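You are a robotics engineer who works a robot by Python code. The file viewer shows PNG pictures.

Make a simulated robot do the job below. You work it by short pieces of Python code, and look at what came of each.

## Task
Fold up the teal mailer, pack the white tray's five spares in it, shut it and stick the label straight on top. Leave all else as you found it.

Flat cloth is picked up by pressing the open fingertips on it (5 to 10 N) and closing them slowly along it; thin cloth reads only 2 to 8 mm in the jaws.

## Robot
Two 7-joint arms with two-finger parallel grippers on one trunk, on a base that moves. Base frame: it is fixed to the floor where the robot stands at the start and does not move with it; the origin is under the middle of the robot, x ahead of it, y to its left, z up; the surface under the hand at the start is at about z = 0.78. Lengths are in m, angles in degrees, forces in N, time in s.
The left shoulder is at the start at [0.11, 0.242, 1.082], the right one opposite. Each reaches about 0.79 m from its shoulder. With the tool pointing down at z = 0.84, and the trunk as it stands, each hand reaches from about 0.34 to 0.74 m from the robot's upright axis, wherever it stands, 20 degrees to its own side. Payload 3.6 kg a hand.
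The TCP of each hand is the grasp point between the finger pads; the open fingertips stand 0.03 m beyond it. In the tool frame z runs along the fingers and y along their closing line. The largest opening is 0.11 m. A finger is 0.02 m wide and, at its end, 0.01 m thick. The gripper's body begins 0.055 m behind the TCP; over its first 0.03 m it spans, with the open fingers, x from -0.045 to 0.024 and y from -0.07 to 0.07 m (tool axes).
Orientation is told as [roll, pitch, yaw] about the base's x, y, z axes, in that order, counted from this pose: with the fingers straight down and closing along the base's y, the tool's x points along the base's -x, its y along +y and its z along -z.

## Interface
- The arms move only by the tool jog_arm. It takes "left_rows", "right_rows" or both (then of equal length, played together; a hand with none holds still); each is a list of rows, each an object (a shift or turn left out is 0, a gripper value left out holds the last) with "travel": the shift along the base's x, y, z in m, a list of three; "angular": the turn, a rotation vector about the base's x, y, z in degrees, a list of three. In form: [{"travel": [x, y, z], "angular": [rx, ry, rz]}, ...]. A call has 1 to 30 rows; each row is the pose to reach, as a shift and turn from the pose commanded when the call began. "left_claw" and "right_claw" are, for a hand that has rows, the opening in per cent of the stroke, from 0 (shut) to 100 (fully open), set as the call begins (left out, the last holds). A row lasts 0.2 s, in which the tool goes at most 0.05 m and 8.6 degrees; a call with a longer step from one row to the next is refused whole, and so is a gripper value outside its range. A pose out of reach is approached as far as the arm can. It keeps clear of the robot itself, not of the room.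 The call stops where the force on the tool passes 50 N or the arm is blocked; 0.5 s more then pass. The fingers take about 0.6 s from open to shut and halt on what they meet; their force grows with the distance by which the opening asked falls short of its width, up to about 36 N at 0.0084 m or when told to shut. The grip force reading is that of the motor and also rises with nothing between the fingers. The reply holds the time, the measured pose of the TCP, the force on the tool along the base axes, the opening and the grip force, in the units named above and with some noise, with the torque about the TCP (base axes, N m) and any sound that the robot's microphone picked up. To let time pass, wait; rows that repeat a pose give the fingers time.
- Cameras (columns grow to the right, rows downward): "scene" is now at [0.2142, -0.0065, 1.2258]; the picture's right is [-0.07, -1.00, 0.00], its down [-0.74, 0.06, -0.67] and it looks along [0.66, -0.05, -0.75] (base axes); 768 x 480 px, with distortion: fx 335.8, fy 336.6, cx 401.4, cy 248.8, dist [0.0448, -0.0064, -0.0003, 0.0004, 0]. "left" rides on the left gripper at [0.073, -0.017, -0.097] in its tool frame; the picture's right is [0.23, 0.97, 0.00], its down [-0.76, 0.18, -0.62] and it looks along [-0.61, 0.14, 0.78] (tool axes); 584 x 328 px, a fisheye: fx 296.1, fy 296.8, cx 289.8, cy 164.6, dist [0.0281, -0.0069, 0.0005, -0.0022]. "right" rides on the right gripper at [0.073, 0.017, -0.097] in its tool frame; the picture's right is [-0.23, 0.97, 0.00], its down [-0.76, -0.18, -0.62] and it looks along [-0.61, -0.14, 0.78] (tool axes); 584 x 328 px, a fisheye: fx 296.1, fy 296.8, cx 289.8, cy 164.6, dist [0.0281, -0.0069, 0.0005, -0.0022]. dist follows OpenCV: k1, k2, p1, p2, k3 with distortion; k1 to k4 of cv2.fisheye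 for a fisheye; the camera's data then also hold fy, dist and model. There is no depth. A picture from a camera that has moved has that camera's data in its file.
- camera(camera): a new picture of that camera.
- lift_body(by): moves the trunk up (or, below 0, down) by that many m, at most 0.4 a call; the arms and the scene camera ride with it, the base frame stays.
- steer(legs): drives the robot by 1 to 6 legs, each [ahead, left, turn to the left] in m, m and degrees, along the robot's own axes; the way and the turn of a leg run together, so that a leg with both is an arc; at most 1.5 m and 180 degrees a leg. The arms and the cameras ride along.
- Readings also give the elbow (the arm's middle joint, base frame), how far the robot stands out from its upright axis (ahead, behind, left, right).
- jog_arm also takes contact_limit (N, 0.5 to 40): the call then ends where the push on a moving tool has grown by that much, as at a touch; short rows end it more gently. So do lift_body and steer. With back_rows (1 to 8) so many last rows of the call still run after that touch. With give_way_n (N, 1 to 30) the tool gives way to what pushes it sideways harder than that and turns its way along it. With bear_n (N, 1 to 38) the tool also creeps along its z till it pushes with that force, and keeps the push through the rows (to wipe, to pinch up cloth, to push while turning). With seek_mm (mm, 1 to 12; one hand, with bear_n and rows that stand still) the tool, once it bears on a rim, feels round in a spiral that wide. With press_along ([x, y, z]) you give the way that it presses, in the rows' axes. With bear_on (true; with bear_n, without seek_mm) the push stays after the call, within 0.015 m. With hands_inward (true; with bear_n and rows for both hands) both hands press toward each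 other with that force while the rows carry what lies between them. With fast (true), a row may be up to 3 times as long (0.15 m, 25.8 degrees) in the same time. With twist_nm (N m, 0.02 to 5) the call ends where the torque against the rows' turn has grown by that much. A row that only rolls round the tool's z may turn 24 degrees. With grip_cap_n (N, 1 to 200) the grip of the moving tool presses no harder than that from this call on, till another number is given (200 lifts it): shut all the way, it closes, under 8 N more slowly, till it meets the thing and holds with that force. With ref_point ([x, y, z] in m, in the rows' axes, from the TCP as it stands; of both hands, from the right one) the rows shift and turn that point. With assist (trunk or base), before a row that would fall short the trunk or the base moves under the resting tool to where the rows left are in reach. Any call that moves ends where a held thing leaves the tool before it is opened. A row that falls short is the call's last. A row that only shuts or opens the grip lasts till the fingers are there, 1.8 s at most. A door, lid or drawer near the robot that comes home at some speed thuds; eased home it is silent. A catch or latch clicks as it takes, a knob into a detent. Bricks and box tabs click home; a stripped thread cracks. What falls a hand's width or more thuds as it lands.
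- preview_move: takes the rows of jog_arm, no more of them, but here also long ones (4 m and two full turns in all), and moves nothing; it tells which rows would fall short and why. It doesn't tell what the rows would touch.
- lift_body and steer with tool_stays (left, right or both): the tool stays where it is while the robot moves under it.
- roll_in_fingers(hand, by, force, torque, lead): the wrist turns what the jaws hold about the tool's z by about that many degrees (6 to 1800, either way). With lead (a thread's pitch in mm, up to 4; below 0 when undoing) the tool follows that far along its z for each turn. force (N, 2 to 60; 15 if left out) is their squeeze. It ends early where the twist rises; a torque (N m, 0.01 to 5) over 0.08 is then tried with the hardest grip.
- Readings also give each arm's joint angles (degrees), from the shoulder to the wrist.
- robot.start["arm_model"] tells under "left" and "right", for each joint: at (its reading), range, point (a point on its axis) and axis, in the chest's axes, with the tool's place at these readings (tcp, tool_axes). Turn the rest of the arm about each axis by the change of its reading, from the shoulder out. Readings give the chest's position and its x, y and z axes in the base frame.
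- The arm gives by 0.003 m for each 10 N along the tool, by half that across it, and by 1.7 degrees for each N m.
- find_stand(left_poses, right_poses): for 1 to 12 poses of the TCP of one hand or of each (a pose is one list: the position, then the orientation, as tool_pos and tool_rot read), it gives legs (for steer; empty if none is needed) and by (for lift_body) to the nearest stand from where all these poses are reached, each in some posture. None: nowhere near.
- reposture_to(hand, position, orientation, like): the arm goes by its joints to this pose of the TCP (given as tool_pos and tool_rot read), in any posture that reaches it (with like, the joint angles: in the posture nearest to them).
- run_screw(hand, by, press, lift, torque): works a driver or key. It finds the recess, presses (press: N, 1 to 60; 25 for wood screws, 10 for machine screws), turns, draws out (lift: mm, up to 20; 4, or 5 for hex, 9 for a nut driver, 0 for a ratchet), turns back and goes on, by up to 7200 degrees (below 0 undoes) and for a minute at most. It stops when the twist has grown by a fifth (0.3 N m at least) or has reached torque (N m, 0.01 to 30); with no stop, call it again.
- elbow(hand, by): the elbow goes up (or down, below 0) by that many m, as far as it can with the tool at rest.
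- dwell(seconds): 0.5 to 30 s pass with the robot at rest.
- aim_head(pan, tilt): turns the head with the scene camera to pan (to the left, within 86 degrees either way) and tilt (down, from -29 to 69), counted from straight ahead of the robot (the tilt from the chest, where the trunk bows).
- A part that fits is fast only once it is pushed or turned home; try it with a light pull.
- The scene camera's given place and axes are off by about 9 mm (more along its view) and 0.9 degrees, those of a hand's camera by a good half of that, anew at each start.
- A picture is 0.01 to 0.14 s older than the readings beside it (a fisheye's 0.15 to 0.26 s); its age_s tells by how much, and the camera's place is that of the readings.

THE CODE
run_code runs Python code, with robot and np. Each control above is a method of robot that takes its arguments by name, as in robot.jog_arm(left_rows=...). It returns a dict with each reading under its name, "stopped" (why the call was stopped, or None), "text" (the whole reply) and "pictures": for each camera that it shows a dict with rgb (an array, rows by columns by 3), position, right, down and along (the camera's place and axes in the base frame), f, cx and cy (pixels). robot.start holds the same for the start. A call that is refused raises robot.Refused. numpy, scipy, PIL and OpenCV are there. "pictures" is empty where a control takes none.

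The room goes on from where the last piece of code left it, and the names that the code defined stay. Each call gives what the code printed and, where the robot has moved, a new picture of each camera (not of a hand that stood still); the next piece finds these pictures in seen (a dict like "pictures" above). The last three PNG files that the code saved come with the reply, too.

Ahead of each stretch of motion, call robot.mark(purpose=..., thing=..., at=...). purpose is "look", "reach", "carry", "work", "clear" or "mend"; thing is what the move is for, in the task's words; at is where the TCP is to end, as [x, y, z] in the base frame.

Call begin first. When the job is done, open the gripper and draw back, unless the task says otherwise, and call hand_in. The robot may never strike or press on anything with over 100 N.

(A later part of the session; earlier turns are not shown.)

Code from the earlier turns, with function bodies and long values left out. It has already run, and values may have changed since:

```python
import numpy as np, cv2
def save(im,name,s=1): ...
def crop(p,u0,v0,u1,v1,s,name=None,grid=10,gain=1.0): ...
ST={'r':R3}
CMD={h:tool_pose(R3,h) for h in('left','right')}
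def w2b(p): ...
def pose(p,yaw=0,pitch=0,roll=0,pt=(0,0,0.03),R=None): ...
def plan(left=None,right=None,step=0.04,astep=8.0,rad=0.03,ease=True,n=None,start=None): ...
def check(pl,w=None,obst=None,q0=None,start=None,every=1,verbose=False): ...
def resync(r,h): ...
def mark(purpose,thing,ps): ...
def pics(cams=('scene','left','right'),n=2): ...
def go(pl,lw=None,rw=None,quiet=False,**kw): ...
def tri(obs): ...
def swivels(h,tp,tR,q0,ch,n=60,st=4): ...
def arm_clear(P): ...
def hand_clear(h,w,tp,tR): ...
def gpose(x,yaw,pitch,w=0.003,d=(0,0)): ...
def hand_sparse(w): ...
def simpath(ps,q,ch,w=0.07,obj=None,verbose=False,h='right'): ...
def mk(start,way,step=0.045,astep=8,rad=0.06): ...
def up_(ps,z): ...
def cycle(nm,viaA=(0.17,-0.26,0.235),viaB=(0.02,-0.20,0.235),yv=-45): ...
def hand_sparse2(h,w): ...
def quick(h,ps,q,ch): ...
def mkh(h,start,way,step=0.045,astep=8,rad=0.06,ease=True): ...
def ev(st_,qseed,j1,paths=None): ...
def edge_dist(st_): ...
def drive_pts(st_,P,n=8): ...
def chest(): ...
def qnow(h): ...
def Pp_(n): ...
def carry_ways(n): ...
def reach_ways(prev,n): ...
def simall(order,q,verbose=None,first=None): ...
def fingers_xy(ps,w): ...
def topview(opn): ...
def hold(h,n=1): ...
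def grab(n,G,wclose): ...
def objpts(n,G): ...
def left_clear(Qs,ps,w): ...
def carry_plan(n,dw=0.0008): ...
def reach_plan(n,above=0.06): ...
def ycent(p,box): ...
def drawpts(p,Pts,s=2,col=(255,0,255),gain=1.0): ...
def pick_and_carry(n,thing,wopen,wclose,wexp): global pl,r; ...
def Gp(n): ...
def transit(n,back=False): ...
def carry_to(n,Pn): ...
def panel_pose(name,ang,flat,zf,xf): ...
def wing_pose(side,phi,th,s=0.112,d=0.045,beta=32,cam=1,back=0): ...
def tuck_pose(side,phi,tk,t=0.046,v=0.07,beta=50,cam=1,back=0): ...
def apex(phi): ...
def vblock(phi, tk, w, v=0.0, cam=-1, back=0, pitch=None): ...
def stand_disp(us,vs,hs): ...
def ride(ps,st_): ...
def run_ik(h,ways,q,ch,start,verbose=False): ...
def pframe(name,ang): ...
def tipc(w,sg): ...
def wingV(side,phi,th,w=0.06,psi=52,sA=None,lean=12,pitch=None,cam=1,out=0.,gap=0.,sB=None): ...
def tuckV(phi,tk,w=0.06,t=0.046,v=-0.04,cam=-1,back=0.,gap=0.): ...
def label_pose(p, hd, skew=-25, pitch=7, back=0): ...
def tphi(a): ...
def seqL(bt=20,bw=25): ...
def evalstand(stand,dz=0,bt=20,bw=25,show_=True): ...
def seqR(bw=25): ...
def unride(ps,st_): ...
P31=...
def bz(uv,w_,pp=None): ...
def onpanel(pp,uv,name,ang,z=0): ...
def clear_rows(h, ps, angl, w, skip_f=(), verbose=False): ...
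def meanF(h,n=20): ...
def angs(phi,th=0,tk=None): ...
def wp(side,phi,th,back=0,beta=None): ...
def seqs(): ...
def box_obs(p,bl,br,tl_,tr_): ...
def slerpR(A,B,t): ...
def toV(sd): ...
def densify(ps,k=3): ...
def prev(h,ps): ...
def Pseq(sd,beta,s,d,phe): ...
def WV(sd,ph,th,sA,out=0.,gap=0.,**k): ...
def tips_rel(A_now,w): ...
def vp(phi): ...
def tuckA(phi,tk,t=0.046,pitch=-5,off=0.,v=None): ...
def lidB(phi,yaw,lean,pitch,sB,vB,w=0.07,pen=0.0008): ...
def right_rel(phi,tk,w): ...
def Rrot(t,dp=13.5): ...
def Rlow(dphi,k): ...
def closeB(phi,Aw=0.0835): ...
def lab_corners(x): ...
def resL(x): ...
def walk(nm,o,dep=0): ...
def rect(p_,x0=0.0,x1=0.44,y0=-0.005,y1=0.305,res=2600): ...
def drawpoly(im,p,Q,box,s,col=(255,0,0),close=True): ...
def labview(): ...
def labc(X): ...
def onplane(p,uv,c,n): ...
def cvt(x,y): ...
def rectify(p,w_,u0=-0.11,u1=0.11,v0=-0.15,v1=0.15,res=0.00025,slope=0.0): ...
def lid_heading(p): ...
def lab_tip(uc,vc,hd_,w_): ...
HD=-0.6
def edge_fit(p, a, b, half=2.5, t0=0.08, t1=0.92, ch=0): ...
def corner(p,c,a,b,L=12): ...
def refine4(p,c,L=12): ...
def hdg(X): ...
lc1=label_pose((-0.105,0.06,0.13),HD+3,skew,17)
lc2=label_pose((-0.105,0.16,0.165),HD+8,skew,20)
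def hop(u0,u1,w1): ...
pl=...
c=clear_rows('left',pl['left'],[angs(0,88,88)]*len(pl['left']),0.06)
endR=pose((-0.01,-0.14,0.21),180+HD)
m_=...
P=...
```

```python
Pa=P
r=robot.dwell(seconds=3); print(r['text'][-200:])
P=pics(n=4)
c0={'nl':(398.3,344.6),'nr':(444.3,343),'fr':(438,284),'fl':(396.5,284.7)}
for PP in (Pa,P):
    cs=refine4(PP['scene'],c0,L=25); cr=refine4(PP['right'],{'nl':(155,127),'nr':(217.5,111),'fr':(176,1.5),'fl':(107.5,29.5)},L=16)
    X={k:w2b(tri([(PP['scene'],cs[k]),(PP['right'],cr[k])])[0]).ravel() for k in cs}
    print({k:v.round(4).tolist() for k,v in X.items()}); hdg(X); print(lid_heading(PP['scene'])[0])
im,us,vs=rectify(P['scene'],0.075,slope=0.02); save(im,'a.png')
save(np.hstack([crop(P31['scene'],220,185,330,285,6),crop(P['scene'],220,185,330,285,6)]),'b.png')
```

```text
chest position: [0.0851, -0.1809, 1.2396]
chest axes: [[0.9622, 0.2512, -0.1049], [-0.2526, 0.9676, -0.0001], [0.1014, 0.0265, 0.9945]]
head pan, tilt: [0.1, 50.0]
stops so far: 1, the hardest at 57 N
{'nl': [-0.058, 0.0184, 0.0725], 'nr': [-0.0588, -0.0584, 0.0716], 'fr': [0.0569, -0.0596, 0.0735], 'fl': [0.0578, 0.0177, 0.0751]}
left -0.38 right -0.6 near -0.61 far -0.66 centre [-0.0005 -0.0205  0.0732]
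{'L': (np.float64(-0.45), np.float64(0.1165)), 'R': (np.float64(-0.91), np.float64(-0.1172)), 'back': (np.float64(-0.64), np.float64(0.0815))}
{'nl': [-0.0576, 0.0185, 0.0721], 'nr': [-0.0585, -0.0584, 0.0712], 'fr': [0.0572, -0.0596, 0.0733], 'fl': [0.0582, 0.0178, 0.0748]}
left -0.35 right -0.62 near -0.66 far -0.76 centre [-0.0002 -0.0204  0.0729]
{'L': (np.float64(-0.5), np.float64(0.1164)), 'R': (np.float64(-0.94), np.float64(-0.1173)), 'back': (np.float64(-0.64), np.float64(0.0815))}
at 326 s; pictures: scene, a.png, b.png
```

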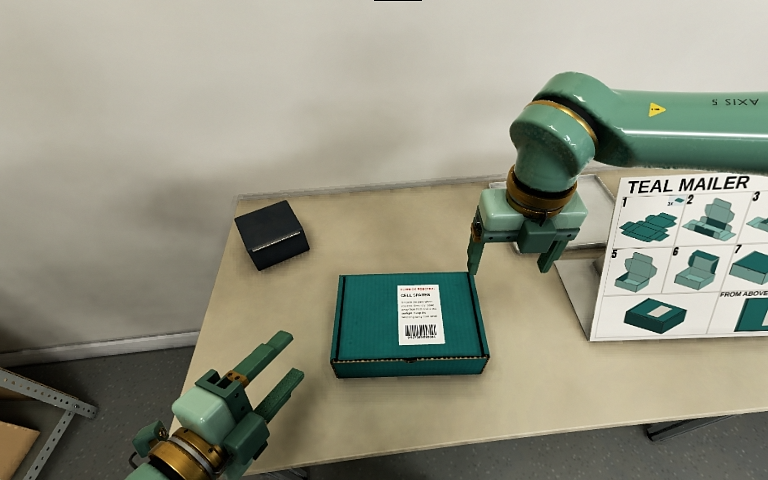

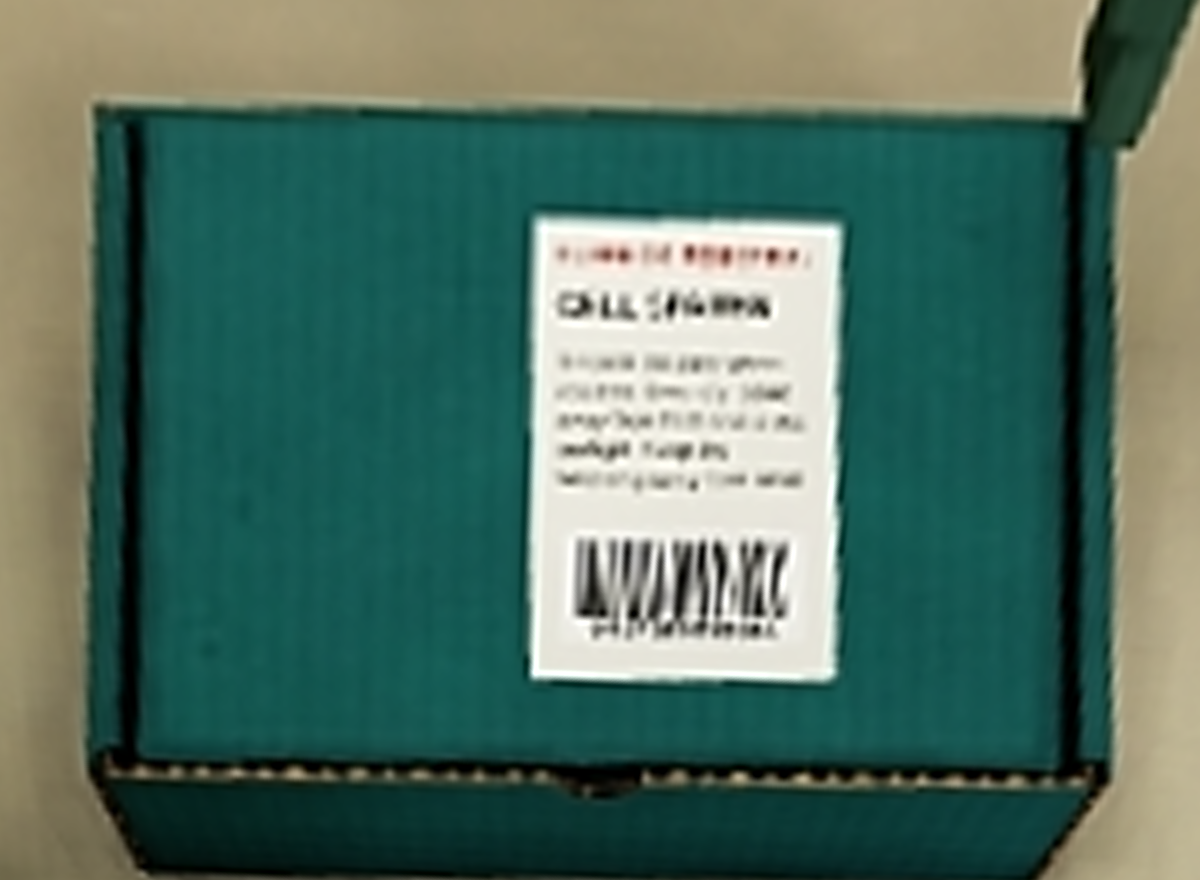

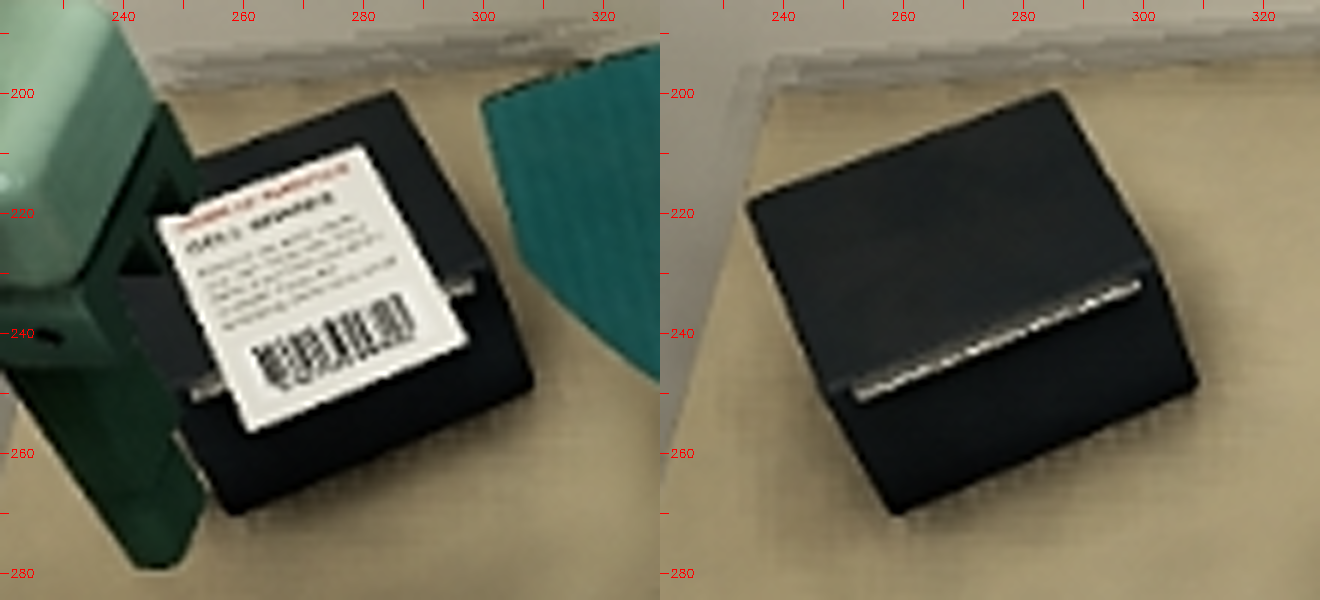

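Request:
hand_in()

```text
Handed in.
```

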